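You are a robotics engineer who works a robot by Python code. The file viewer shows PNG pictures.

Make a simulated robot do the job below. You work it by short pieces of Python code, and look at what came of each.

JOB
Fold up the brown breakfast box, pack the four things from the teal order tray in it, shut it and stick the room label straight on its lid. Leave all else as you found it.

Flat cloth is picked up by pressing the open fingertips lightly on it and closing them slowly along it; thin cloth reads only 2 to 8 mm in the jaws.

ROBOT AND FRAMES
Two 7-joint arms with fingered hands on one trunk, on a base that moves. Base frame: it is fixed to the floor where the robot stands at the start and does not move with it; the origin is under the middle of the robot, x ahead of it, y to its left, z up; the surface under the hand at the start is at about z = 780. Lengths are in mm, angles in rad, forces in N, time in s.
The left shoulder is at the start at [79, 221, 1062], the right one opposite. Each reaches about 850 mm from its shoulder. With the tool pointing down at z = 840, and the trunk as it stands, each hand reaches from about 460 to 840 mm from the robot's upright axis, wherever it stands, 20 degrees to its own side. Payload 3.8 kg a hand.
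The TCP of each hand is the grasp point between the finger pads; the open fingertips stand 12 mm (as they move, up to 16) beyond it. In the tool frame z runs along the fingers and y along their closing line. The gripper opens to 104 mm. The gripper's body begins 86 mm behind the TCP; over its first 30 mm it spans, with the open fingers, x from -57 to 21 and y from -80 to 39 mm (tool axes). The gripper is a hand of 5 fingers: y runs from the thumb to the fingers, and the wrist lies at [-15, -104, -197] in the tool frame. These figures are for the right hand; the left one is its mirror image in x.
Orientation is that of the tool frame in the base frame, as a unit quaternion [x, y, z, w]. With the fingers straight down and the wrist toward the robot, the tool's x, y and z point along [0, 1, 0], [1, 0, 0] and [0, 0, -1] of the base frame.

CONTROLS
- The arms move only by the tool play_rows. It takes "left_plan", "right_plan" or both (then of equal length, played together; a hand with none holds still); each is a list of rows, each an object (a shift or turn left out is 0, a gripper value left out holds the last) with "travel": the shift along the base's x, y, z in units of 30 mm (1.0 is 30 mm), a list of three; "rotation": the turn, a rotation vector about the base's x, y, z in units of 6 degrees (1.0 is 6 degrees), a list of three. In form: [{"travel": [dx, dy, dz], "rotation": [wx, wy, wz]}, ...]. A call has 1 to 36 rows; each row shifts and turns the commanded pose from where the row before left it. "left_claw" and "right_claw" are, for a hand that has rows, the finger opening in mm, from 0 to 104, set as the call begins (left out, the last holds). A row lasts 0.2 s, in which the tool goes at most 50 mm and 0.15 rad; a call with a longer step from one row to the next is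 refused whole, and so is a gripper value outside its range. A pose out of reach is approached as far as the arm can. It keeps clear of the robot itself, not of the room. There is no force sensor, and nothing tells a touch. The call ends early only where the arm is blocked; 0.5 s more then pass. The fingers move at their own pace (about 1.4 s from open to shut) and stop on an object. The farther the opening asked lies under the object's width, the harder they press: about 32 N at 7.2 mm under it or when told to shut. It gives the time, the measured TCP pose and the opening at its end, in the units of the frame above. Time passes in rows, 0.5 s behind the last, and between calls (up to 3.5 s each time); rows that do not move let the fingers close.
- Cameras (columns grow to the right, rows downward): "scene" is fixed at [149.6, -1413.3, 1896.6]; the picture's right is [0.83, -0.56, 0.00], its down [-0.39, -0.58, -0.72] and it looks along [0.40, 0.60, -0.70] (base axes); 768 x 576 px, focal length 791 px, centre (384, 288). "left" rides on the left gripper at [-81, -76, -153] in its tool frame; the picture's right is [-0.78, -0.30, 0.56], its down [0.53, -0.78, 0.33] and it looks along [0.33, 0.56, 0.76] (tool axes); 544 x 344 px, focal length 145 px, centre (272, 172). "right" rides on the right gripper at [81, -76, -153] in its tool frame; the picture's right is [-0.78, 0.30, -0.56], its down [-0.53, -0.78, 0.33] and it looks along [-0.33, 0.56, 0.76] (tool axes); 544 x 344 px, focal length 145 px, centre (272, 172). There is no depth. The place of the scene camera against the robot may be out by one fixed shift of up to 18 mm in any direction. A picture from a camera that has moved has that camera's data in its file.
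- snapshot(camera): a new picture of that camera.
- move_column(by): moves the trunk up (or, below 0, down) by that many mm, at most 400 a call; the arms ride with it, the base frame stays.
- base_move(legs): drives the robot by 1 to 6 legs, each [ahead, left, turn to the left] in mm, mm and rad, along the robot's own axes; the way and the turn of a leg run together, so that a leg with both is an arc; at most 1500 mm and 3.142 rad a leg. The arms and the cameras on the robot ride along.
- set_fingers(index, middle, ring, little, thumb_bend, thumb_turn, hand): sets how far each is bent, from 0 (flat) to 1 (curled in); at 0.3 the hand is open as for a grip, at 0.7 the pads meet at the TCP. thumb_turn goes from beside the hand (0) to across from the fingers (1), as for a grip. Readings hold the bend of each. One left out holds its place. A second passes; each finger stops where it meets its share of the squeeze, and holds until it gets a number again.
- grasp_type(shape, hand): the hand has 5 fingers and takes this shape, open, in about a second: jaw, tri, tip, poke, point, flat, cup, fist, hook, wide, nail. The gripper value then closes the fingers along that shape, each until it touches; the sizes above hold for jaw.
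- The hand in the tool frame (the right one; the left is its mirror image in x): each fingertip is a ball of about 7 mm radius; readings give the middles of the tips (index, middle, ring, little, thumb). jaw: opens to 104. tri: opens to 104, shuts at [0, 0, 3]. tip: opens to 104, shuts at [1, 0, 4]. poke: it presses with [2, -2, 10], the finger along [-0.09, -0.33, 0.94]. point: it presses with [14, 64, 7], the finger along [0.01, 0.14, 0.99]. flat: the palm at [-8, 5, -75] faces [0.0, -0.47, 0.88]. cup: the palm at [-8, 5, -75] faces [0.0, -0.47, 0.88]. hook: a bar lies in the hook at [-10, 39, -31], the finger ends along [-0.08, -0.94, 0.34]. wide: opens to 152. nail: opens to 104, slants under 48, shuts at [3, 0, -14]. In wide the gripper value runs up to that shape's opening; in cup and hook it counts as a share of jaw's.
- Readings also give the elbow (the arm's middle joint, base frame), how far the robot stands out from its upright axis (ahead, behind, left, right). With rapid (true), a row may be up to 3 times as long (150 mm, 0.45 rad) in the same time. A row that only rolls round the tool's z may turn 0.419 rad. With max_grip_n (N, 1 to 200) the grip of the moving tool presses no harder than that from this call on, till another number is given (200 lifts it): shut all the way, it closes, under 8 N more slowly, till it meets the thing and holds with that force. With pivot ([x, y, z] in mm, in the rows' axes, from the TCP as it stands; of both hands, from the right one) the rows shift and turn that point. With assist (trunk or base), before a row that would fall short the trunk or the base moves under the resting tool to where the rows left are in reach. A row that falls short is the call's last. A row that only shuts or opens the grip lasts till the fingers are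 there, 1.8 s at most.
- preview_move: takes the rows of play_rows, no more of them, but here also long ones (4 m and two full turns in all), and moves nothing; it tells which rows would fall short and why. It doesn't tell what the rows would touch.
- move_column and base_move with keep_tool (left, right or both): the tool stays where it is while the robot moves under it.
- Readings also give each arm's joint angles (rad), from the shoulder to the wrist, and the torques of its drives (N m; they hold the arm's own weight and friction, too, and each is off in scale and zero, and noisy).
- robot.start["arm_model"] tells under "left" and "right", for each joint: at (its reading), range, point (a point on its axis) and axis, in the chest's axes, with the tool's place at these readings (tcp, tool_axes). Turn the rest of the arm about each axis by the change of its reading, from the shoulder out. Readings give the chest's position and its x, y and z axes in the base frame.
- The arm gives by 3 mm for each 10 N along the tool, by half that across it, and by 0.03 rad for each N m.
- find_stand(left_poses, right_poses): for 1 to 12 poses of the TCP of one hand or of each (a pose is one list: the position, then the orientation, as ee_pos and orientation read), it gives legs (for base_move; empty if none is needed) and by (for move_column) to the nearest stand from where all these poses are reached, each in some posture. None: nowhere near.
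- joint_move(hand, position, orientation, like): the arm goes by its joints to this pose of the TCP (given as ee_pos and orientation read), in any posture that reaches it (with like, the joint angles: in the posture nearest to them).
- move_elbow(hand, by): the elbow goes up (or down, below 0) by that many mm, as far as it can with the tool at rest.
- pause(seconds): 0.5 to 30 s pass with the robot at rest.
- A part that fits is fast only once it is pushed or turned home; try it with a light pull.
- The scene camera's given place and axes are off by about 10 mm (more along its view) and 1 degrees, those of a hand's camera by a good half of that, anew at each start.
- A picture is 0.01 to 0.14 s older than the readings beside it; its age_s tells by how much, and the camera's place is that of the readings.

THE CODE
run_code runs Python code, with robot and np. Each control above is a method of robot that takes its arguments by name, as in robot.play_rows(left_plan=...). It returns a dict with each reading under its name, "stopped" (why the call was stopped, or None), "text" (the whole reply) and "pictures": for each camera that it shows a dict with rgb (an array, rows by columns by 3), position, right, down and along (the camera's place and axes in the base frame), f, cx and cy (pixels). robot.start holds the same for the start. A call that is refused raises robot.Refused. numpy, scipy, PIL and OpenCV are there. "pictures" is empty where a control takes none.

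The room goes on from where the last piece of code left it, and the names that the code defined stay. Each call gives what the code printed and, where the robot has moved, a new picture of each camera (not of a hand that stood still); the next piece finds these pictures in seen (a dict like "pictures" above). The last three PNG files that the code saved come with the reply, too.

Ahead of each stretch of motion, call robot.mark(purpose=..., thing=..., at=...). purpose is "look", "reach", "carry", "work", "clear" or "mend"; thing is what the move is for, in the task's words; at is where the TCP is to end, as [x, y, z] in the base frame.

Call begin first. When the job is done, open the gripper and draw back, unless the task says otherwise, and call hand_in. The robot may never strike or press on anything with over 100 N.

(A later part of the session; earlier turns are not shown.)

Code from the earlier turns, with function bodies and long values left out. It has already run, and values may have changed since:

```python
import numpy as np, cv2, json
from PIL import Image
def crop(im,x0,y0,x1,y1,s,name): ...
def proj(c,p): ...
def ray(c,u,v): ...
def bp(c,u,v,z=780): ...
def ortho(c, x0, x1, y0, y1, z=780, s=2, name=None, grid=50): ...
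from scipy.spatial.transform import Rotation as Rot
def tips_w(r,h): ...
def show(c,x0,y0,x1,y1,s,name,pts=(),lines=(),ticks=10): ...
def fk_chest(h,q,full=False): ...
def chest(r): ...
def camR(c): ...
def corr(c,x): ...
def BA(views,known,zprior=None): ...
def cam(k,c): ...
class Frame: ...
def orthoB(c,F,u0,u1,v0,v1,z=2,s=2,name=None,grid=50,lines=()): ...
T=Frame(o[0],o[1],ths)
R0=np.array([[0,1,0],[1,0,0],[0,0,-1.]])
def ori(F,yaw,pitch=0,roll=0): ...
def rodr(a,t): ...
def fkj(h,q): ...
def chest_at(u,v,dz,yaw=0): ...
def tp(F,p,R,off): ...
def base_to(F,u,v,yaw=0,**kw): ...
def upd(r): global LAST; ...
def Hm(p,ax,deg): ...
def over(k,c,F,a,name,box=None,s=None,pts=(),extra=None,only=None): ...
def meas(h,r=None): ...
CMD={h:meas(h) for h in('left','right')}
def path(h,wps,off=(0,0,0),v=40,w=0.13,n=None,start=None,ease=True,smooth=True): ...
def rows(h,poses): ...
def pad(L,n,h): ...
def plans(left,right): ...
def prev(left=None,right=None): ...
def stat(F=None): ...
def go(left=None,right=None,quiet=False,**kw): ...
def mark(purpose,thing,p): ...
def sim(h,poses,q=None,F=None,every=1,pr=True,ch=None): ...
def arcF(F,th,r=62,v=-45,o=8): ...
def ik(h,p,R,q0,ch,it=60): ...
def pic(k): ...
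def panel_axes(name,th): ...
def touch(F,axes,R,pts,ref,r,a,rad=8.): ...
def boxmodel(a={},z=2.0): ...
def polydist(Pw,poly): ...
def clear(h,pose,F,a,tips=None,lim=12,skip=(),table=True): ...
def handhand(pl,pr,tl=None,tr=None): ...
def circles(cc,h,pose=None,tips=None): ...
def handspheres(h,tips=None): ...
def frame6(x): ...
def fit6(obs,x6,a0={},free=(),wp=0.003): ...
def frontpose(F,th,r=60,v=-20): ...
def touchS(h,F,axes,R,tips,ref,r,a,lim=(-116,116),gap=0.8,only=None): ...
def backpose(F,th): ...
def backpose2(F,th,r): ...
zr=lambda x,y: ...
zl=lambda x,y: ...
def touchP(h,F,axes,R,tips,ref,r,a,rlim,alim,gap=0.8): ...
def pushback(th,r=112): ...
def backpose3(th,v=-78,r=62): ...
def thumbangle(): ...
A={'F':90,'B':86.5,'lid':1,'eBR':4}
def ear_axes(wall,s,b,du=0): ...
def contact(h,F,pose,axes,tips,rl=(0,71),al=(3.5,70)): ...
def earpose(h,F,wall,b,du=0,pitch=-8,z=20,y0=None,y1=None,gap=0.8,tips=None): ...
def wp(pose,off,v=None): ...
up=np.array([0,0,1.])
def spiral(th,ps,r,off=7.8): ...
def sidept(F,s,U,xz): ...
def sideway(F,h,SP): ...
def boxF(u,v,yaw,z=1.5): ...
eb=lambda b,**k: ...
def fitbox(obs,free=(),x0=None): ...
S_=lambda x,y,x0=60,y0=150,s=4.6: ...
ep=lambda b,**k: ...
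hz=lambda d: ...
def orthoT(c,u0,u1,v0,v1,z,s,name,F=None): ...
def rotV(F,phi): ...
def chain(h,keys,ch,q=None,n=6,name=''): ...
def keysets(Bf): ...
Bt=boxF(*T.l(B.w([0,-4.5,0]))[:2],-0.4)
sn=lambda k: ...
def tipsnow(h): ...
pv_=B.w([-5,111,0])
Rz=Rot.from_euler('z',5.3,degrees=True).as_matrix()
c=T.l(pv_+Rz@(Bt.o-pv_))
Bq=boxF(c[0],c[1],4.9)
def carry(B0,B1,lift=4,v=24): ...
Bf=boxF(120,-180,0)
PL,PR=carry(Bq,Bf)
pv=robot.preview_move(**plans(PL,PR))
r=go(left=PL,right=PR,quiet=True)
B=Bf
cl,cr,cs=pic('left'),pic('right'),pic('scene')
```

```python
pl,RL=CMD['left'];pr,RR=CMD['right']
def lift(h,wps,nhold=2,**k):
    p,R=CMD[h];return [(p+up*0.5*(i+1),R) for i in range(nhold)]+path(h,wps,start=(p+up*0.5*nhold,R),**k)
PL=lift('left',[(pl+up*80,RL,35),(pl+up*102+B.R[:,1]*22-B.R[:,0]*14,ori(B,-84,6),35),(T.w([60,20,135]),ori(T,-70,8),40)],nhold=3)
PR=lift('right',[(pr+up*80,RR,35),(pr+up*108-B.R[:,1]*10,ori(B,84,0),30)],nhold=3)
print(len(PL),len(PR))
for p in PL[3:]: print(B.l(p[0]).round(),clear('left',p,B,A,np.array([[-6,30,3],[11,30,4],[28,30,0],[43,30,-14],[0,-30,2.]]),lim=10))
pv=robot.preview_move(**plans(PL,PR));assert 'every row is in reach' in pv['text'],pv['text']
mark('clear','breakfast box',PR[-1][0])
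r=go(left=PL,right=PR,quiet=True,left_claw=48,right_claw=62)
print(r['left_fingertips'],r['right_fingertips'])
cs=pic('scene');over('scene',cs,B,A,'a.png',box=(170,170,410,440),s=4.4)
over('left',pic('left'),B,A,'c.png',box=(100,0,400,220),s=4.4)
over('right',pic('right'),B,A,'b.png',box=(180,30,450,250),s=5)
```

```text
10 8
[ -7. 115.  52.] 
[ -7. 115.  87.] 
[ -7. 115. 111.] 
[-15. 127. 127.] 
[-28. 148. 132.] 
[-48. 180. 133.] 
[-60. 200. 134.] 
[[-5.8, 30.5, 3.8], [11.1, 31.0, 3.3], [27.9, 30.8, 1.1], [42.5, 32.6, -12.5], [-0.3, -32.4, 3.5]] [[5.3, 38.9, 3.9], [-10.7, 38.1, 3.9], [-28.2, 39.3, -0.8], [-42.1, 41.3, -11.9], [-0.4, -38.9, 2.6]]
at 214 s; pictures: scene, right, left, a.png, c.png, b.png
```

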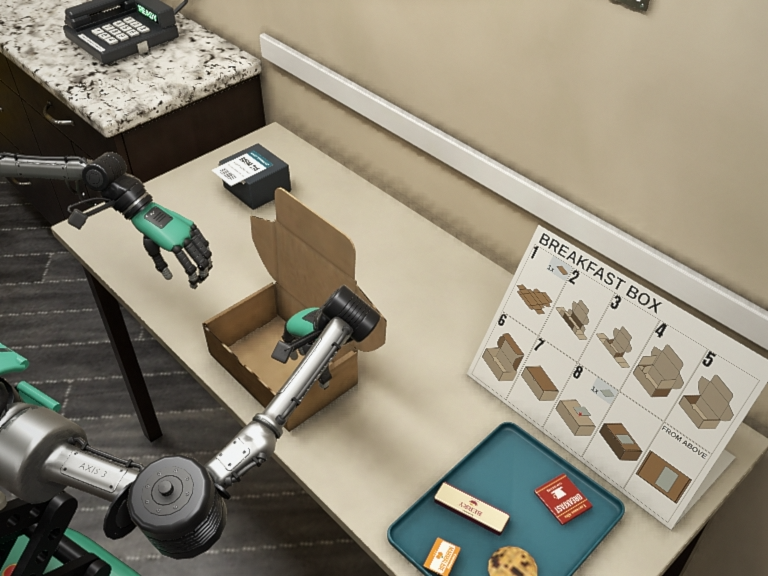

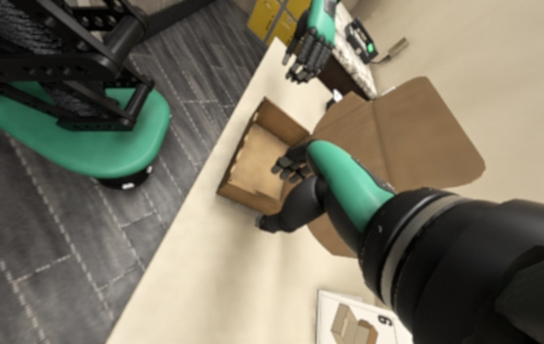

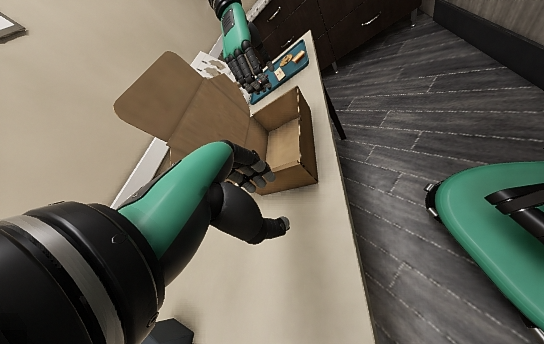

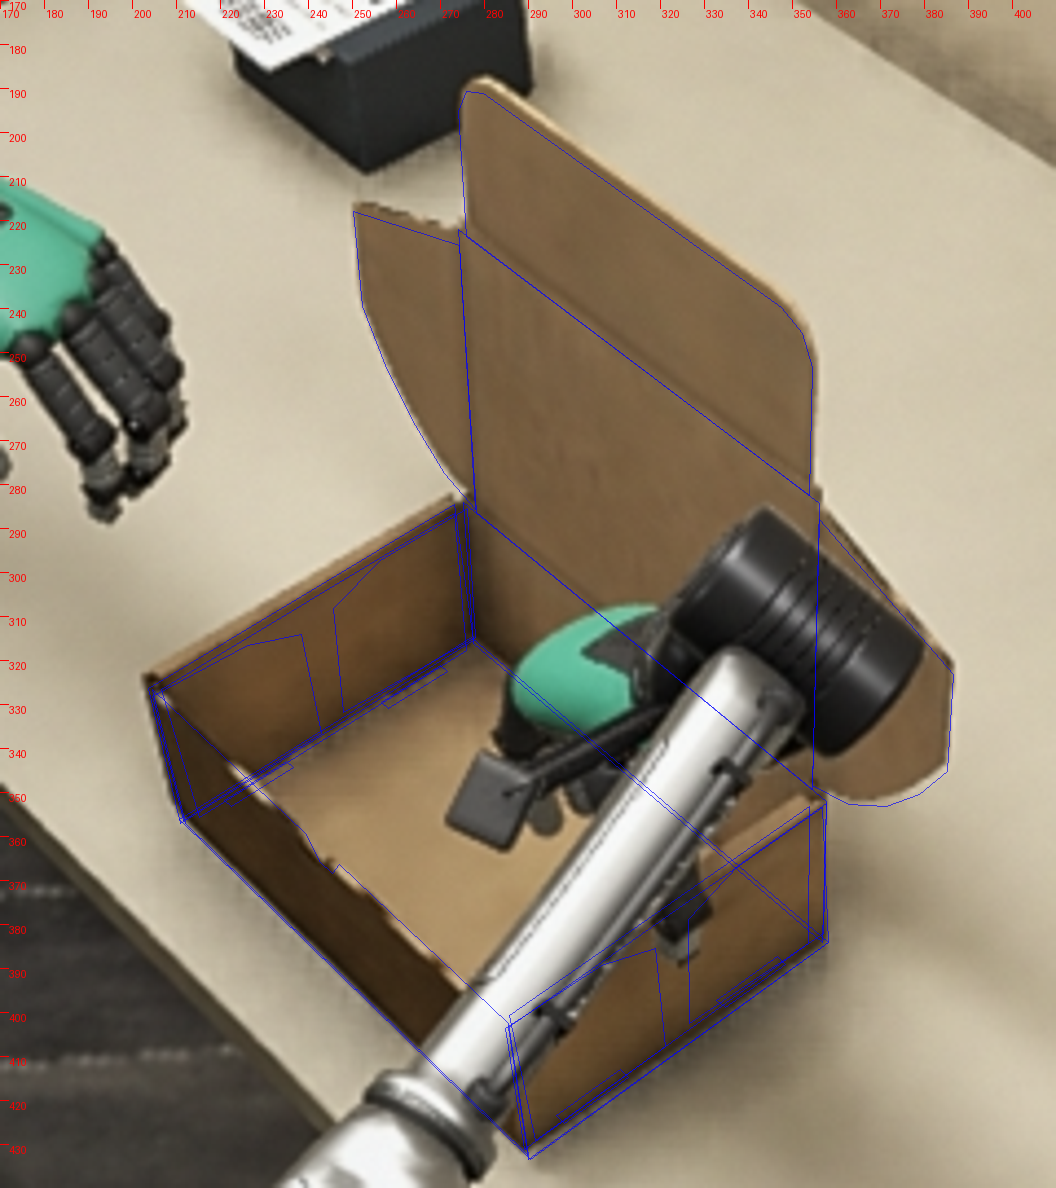

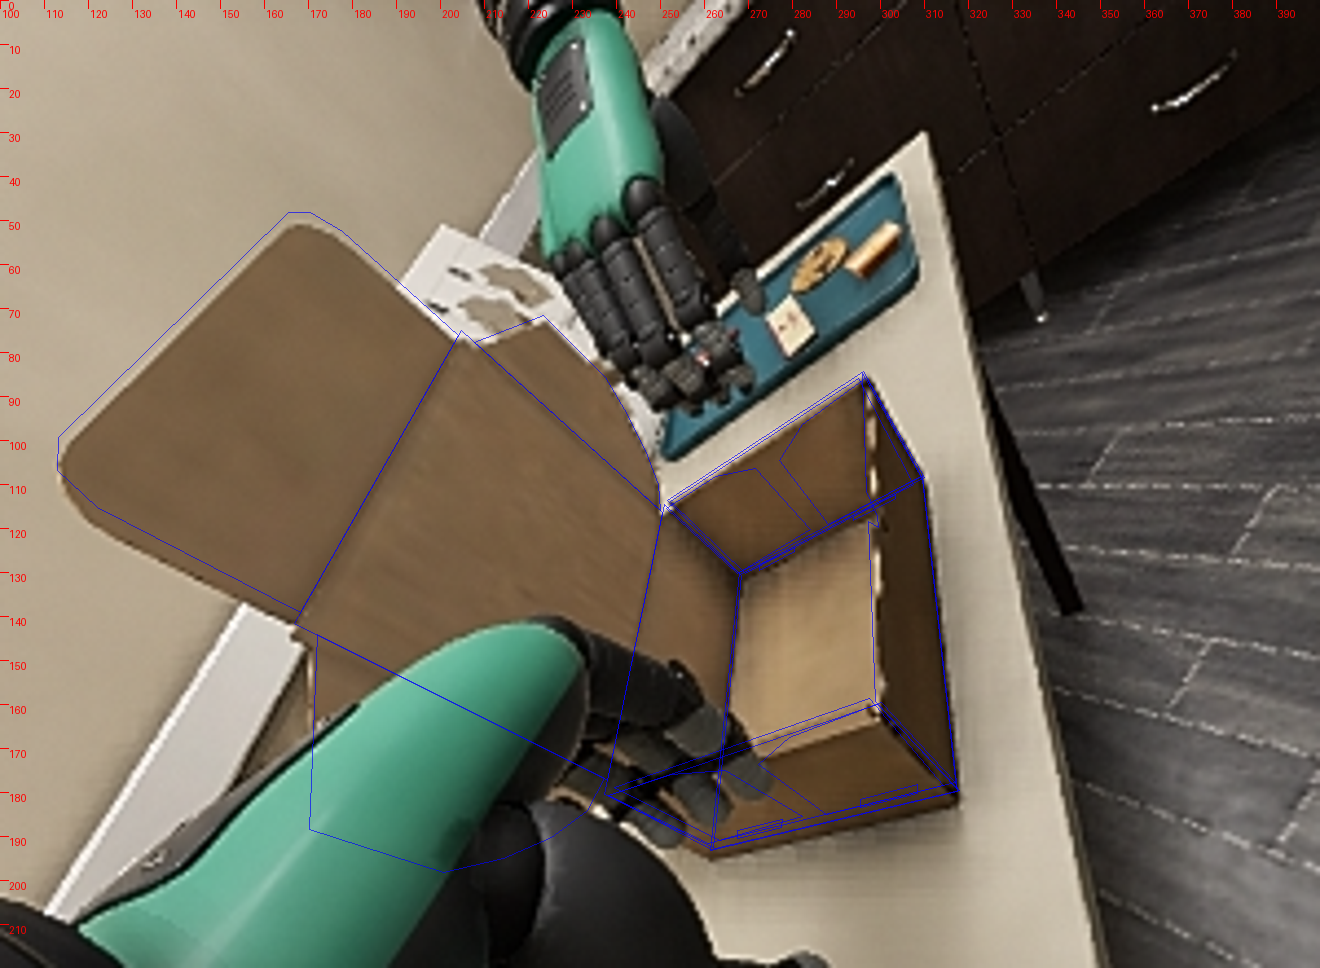

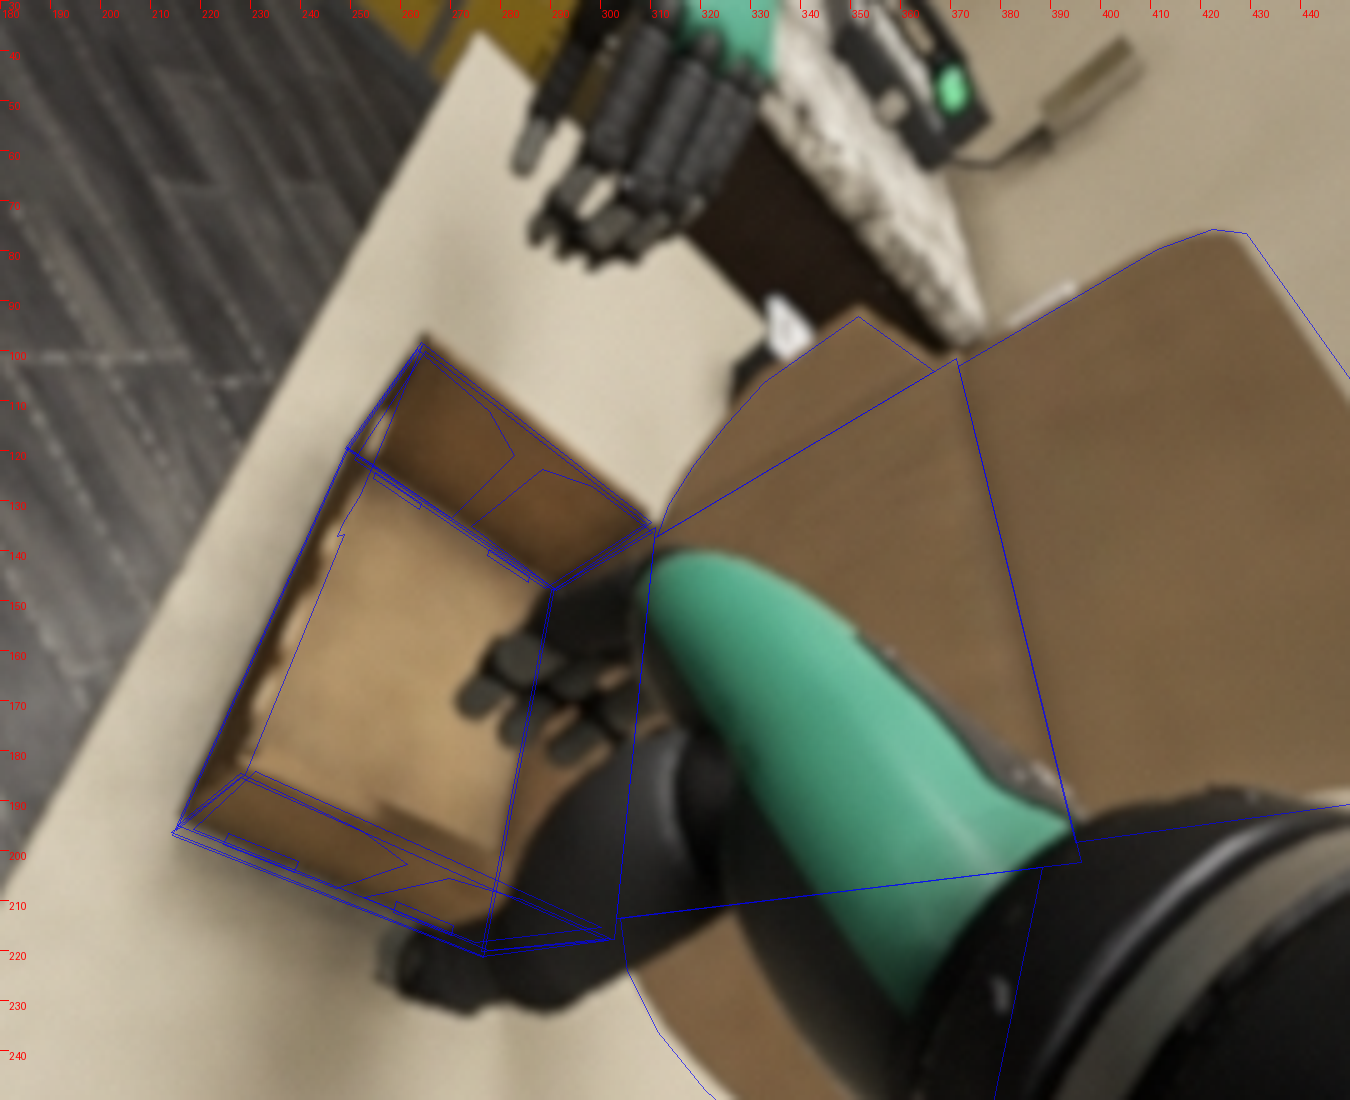

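```python
cl=pic('left');c_=cam('left',cl)
print('cab leg',T.l(bp(c_,336,72,0)).round(),'table leg',T.l(bp(c_,343.5,138.5,0)).round(),'table corner',T.l(bp(c_,310,30,780)).round(),'cab far',T.l(bp(c_,414,25,0)).round())
B=B20=boxF(121,-177,0);A.update(B=86.3)
mark('reach','berry bar on the order tray',T.w([75,-750,135]))
r=base_to(T,-390,-330,0,keep_tool='left');print(r['text'][:120]);x,y,hd=r['robot x, y, heading'];print(T.l([x,y,0]).round(),np.degrees(hd-T.th))
for h in('left','right'): CMD[h]=meas(h)
stat()
cr=pic('right');cs=pic('scene')
show(cr,130,40,430,300,4.4,'a.png')
orthoT(cam('right',cr),-10,380,-830,-480,12,3,'b.png')
```

```text
cab leg [  -39. -1792.  -780.] table leg [  54. -812. -780.] table corner [   2. -847.    0.] cab far [ -710. -1783.  -780.]
time_s: 221.5
left_ee_pos: [416.8, -366.6, 914.7]
left_orientation: [0.966, 0.248, 0.016, 0.068]
left_gripper_width: 46.
[-392. -336. -780.] -0.2525210916642178
left tcp [ 58.4  16.8 134.7] err [0. 0. 0.] rot [0. 0. 0.] w 46.0 bend [0.52, 0.52, 0.52, 0.52, 0.52, 1.0] 
   q [1.67, 1.623, -1.346, 1.806, 2.292, -1.262, -1.121] elb [-298.  181.  290.] 
   tips [[63.3, -14.0, 135.2], [79.4, -8.7, 135.7], [95.0, -2.5, 137.8], [108.8, 2.5, 151.5], [47.4, 46.5, 126.7]]
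right tcp [  73.3 -764.8  140.3] err [0. 0. 0.] rot [0. 0. 0.] w 63.7 bend [0.46, 0.47, 0.46, 0.46, 0.45, 0.99] 
   q [1.943, 1.529, -1.552, 1.564, 2.168, -1.464, -1.175] elb [-272. -847.  289.] 
   tips [[81.7, -726.5, 136.2], [96.4, -732.7, 136.3], [113.3, -737.6, 141.0], [127.0, -740.5, 152.1], [60.3, -801.5, 137.9]]
at 222 s; pictures: scene, right, left, a.png, b.png
```

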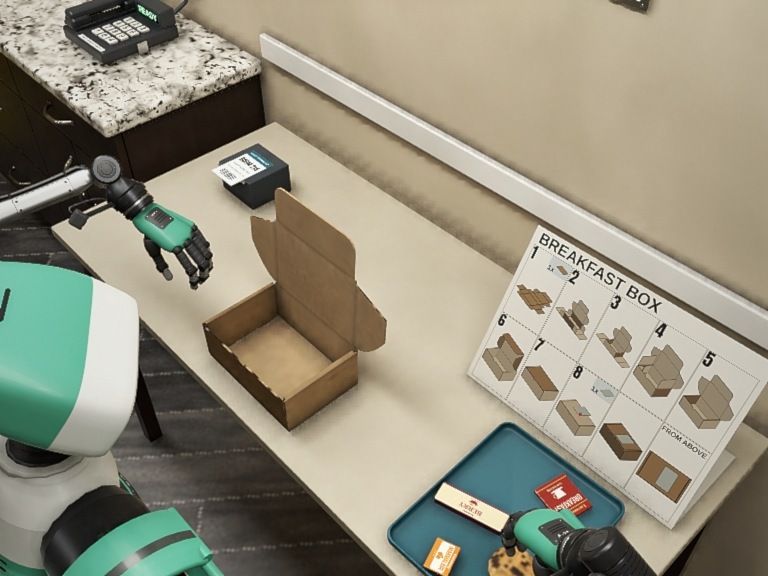

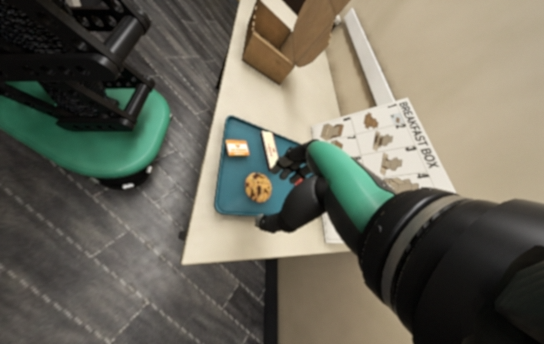

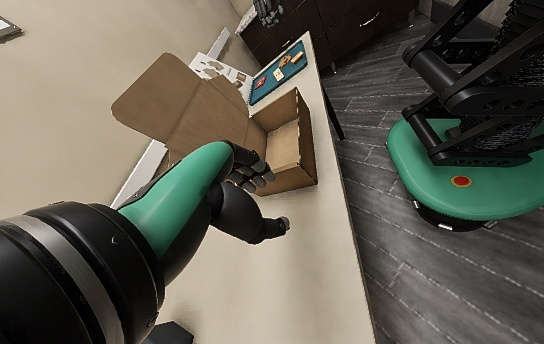

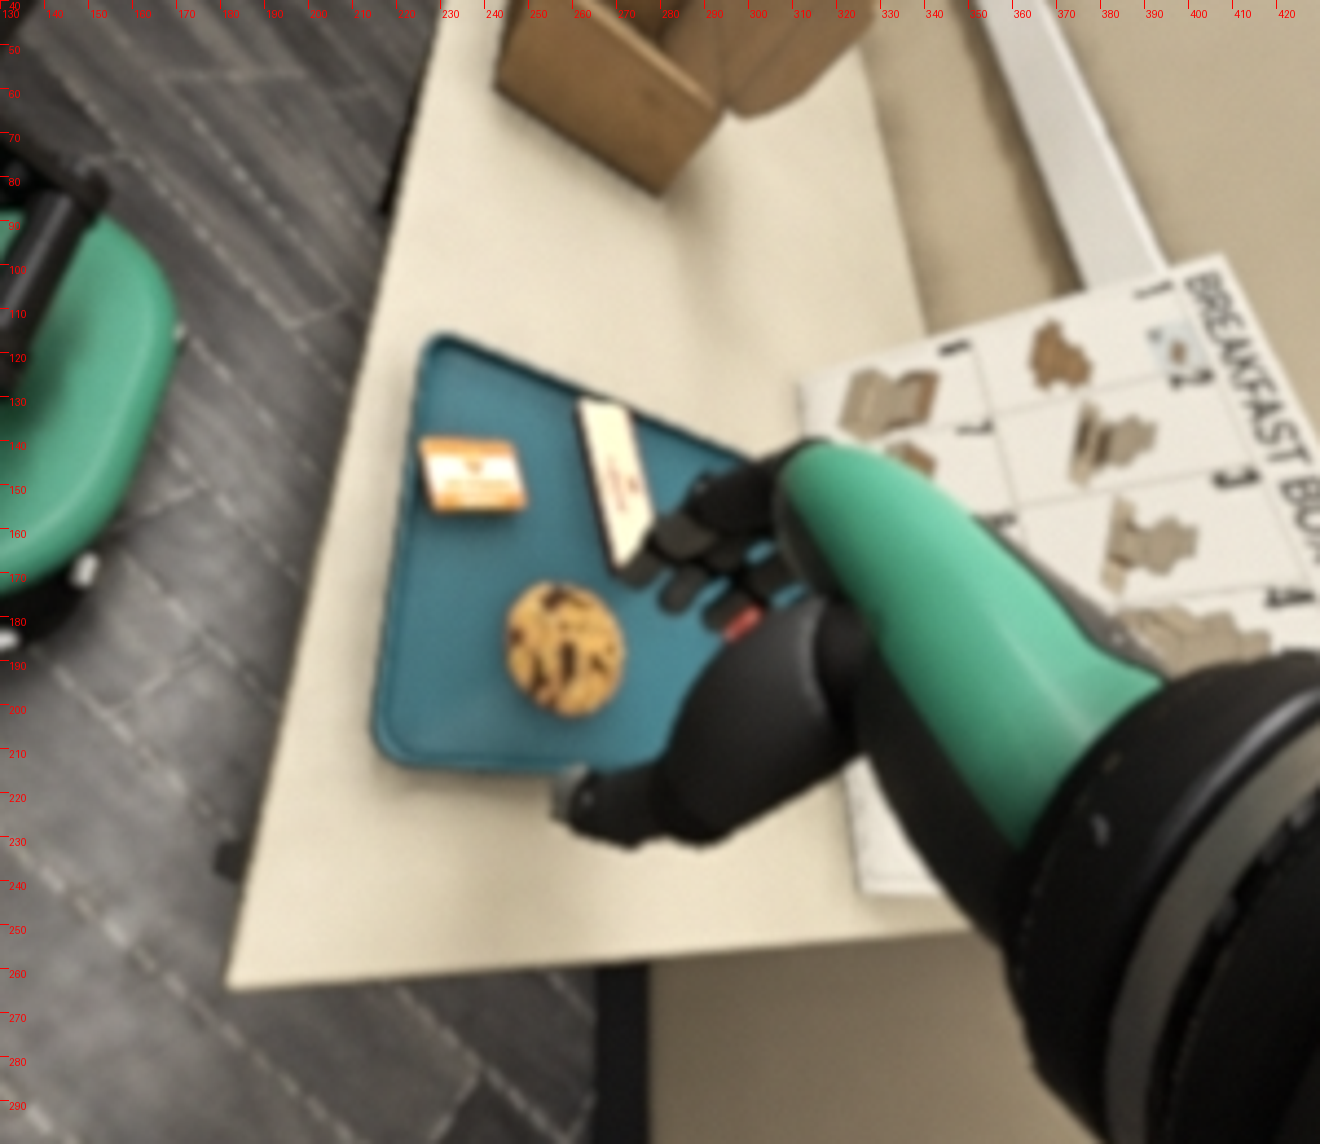

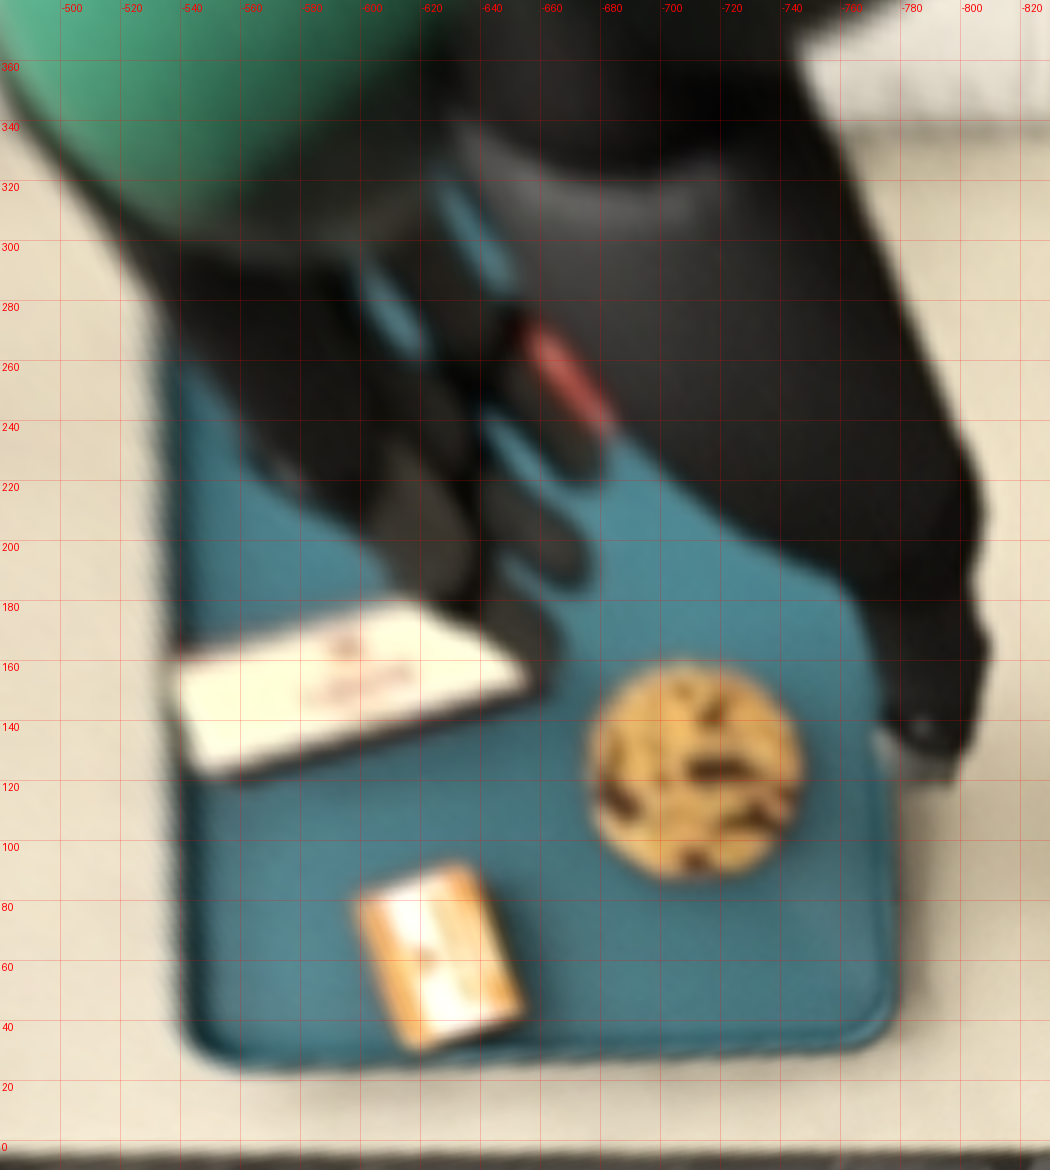

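```python
cl=pic('left')
show(cl,245,35,315,110,14,'c.png')
show(cr,210,110,310,220,10,'a.png')
show(cs,415,470,535,576,10,'b.png')
```

```text
at 222 s; pictures: c.png, a.png, b.png
```

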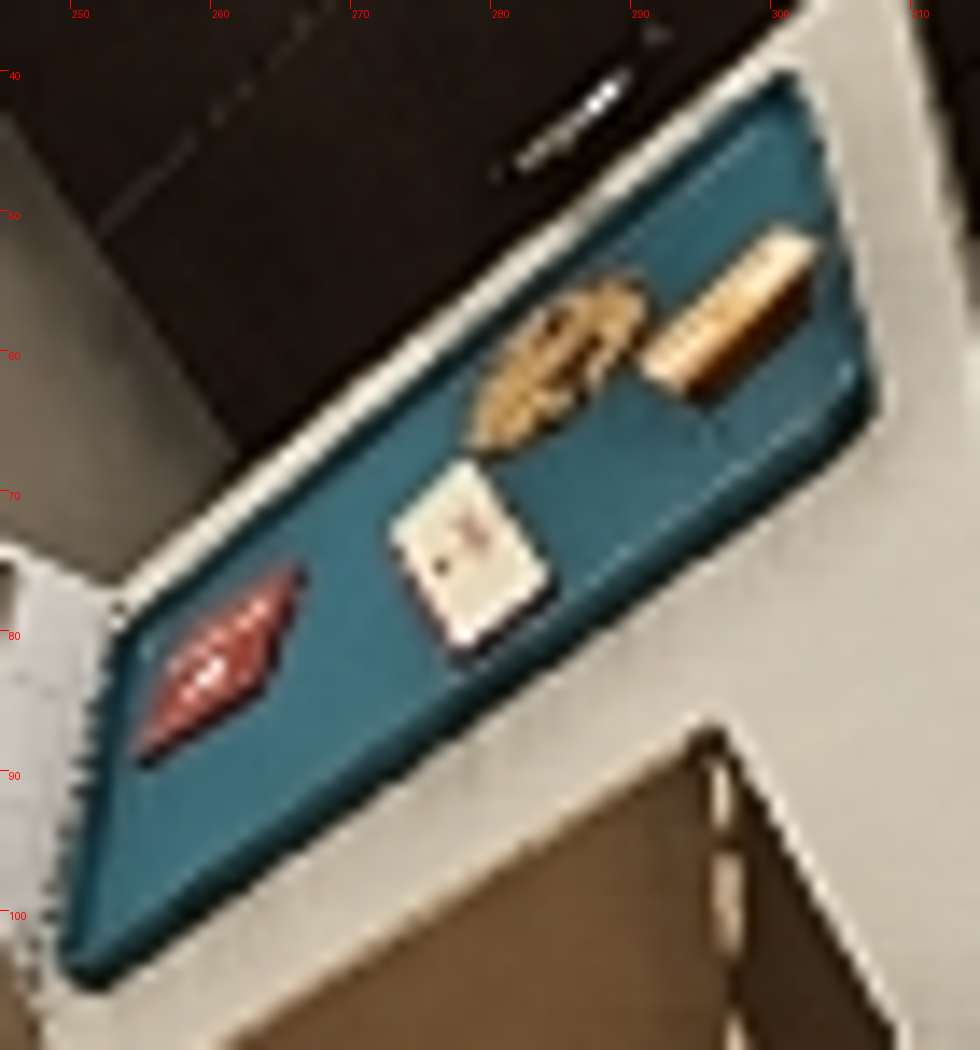

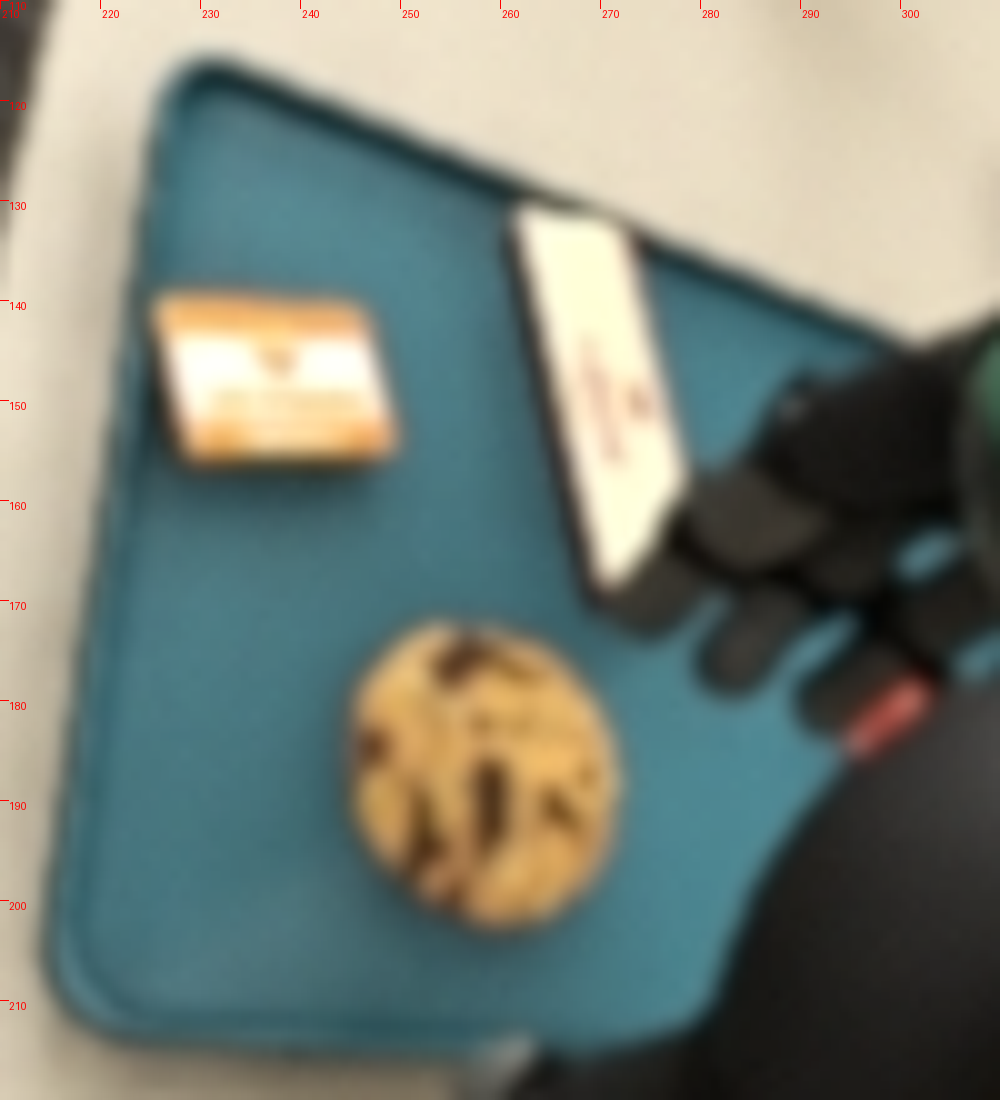

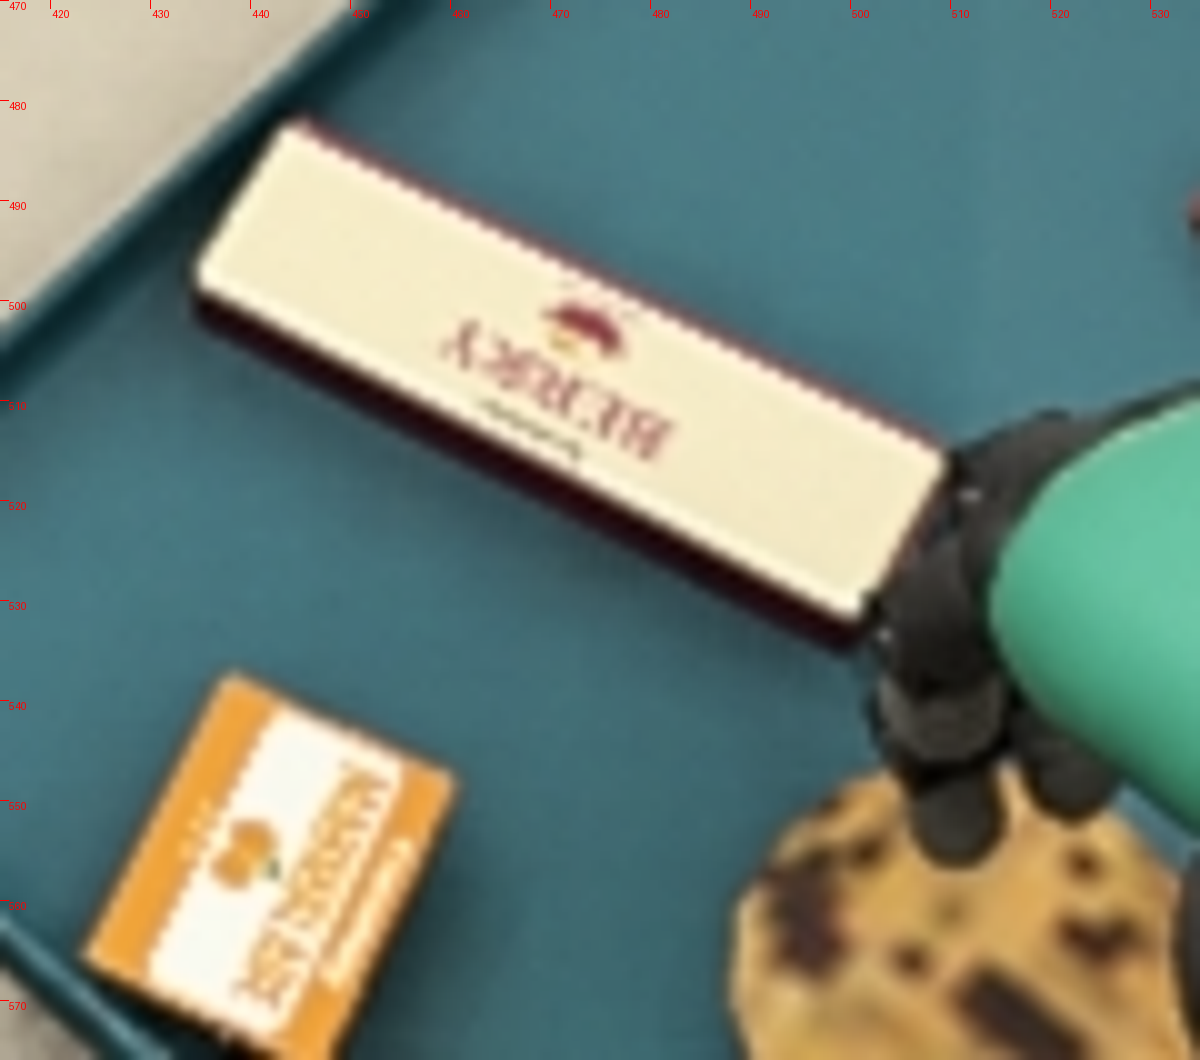

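```python
import inspect
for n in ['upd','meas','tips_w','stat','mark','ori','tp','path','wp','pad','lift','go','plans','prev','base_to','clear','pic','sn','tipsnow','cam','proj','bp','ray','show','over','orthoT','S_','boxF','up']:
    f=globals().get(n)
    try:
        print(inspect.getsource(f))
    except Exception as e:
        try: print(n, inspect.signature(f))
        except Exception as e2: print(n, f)
print(stat(T))
```

```text
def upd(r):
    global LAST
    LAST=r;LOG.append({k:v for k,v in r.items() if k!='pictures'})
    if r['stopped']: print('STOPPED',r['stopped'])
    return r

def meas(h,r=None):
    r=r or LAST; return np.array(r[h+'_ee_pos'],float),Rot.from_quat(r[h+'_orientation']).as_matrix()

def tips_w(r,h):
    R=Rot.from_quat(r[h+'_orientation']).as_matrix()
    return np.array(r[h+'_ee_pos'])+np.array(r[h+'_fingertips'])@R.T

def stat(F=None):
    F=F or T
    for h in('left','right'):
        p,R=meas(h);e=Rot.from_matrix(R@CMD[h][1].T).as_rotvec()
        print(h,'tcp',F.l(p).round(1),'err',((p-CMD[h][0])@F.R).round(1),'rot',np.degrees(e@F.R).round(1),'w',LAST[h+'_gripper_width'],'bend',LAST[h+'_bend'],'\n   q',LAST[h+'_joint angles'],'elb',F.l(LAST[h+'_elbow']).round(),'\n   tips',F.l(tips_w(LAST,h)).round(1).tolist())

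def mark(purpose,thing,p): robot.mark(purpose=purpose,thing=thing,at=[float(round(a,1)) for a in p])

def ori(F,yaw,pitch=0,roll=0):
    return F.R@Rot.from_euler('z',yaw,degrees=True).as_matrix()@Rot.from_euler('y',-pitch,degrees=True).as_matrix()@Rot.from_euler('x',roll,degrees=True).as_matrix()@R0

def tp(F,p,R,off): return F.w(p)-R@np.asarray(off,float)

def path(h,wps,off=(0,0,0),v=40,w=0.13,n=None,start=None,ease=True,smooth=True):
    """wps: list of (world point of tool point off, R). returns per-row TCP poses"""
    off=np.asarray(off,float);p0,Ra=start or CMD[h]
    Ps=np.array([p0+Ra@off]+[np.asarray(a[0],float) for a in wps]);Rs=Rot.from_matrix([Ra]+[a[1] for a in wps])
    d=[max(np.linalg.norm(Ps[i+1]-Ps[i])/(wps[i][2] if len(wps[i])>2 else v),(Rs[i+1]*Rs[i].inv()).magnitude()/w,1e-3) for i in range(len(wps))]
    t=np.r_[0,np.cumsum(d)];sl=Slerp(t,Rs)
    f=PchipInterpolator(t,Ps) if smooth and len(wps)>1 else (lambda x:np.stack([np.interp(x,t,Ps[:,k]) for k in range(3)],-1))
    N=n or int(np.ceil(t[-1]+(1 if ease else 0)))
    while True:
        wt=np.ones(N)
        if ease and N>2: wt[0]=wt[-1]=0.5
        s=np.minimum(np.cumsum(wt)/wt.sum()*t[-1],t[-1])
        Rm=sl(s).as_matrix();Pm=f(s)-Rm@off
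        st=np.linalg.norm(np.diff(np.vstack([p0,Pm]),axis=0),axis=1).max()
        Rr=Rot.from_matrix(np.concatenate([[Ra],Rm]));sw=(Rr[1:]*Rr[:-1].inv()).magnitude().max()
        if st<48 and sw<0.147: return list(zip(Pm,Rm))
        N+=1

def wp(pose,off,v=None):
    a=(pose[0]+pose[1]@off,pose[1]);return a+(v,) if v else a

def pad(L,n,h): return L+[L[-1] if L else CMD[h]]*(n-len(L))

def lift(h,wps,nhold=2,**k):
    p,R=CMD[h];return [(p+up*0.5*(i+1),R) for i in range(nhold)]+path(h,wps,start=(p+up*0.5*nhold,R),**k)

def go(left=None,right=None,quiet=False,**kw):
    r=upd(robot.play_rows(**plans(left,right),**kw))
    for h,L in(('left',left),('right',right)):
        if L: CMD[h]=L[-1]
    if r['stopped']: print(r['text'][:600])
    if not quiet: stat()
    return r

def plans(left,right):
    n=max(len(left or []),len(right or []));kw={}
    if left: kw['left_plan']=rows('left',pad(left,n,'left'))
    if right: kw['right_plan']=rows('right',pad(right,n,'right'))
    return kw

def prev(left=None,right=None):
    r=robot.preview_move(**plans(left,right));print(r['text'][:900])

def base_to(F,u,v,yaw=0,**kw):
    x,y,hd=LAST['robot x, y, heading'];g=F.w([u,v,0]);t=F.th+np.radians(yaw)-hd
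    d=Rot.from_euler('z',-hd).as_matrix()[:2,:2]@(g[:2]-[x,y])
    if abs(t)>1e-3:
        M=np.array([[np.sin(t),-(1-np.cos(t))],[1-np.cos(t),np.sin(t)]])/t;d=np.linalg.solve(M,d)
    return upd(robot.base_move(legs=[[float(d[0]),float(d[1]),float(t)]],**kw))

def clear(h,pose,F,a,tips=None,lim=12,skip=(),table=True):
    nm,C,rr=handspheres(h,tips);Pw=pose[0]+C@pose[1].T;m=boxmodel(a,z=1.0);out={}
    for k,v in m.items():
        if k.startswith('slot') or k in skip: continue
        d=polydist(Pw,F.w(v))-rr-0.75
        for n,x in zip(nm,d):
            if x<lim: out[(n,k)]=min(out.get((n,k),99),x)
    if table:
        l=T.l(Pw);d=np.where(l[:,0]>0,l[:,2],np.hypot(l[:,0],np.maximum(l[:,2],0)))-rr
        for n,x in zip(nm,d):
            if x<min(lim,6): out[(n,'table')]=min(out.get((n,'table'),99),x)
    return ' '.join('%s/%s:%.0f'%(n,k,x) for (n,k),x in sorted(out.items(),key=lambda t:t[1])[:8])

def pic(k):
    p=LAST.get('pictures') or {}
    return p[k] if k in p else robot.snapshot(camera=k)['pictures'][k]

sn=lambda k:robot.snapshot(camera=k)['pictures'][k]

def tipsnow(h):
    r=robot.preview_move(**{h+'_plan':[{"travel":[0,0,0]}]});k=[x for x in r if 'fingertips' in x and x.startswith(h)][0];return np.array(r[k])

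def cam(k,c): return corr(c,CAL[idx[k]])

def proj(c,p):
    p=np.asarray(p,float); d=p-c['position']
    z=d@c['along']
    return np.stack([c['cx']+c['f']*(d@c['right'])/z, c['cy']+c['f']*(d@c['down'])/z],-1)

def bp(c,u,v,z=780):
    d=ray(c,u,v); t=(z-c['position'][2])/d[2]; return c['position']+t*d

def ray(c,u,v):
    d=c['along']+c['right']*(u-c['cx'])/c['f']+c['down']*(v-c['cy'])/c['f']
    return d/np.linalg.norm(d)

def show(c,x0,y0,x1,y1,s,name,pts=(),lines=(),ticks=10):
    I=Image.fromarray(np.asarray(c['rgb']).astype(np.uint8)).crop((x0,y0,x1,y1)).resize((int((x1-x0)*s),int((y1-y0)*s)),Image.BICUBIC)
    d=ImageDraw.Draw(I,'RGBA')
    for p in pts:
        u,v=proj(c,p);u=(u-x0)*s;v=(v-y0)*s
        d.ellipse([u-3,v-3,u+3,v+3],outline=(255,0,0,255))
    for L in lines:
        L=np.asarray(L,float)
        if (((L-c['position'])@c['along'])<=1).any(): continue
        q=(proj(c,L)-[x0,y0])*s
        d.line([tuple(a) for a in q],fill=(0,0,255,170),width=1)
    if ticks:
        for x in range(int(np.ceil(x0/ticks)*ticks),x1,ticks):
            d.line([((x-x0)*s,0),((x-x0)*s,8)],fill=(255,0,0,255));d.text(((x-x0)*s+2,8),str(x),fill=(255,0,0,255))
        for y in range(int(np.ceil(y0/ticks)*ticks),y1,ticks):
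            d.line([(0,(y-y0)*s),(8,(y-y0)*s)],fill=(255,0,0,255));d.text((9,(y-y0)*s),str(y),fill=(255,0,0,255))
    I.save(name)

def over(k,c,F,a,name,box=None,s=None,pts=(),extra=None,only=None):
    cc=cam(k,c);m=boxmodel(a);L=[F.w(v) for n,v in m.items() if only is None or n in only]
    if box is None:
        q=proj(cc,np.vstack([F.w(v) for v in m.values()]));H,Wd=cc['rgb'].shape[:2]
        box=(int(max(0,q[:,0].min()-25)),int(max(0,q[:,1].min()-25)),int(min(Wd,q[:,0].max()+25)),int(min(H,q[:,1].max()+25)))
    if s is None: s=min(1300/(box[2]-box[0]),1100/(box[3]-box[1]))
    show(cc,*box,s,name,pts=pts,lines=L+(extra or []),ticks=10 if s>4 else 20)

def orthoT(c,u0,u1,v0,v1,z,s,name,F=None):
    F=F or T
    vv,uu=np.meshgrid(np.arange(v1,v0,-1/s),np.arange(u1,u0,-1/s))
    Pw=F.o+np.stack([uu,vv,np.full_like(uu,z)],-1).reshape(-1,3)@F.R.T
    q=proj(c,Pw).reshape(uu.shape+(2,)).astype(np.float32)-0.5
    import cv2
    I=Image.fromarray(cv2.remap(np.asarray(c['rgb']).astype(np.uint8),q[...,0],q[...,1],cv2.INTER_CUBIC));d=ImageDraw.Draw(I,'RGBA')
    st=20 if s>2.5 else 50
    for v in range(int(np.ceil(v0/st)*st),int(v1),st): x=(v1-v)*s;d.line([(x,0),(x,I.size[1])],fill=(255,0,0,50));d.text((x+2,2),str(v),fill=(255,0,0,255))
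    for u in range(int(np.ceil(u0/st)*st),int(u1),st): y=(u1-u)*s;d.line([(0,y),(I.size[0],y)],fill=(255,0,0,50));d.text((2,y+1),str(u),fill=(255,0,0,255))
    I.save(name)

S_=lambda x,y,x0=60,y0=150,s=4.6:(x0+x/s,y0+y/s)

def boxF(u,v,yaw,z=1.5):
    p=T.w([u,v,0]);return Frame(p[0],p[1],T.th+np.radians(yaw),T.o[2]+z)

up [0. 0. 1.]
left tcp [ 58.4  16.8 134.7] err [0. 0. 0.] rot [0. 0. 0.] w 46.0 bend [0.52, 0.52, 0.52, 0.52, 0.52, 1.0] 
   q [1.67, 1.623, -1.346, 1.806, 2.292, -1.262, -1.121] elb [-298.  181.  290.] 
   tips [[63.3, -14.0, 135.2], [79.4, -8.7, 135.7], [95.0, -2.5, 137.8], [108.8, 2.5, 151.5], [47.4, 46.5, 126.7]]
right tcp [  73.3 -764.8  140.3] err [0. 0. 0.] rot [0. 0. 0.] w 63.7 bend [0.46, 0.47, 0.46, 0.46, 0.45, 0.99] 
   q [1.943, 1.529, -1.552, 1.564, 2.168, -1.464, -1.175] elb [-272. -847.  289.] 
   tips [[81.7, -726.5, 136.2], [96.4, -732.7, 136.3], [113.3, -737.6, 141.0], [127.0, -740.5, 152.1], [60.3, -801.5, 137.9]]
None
at 222 s; pictures: none, as the robot has not moved
```

```python
cs,cr,cl=sn('scene'),sn('right'),sn('left')
show(cam('scene',cs),380,420,620,576,5.5,'a.png')
show(cam('right',cr),180,60,380,220,6.5,'b.png')
Image.fromarray(np.asarray(cs['rgb']).astype(np.uint8)).resize((1536,1152),Image.BICUBIC).save('c.png')
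print(R0, T.l(cam('right',cr)['position']), T.l(cam('scene',cs)['position']))
```

```text
[[ 0.  1.  0.]
 [ 1.  0.  0.]
 [ 0.  0. -1.]] [ -31.851 -816.144  298.578] [-379.018 -980.736 1112.529]
at 222 s; pictures: a.png, b.png, c.png
```

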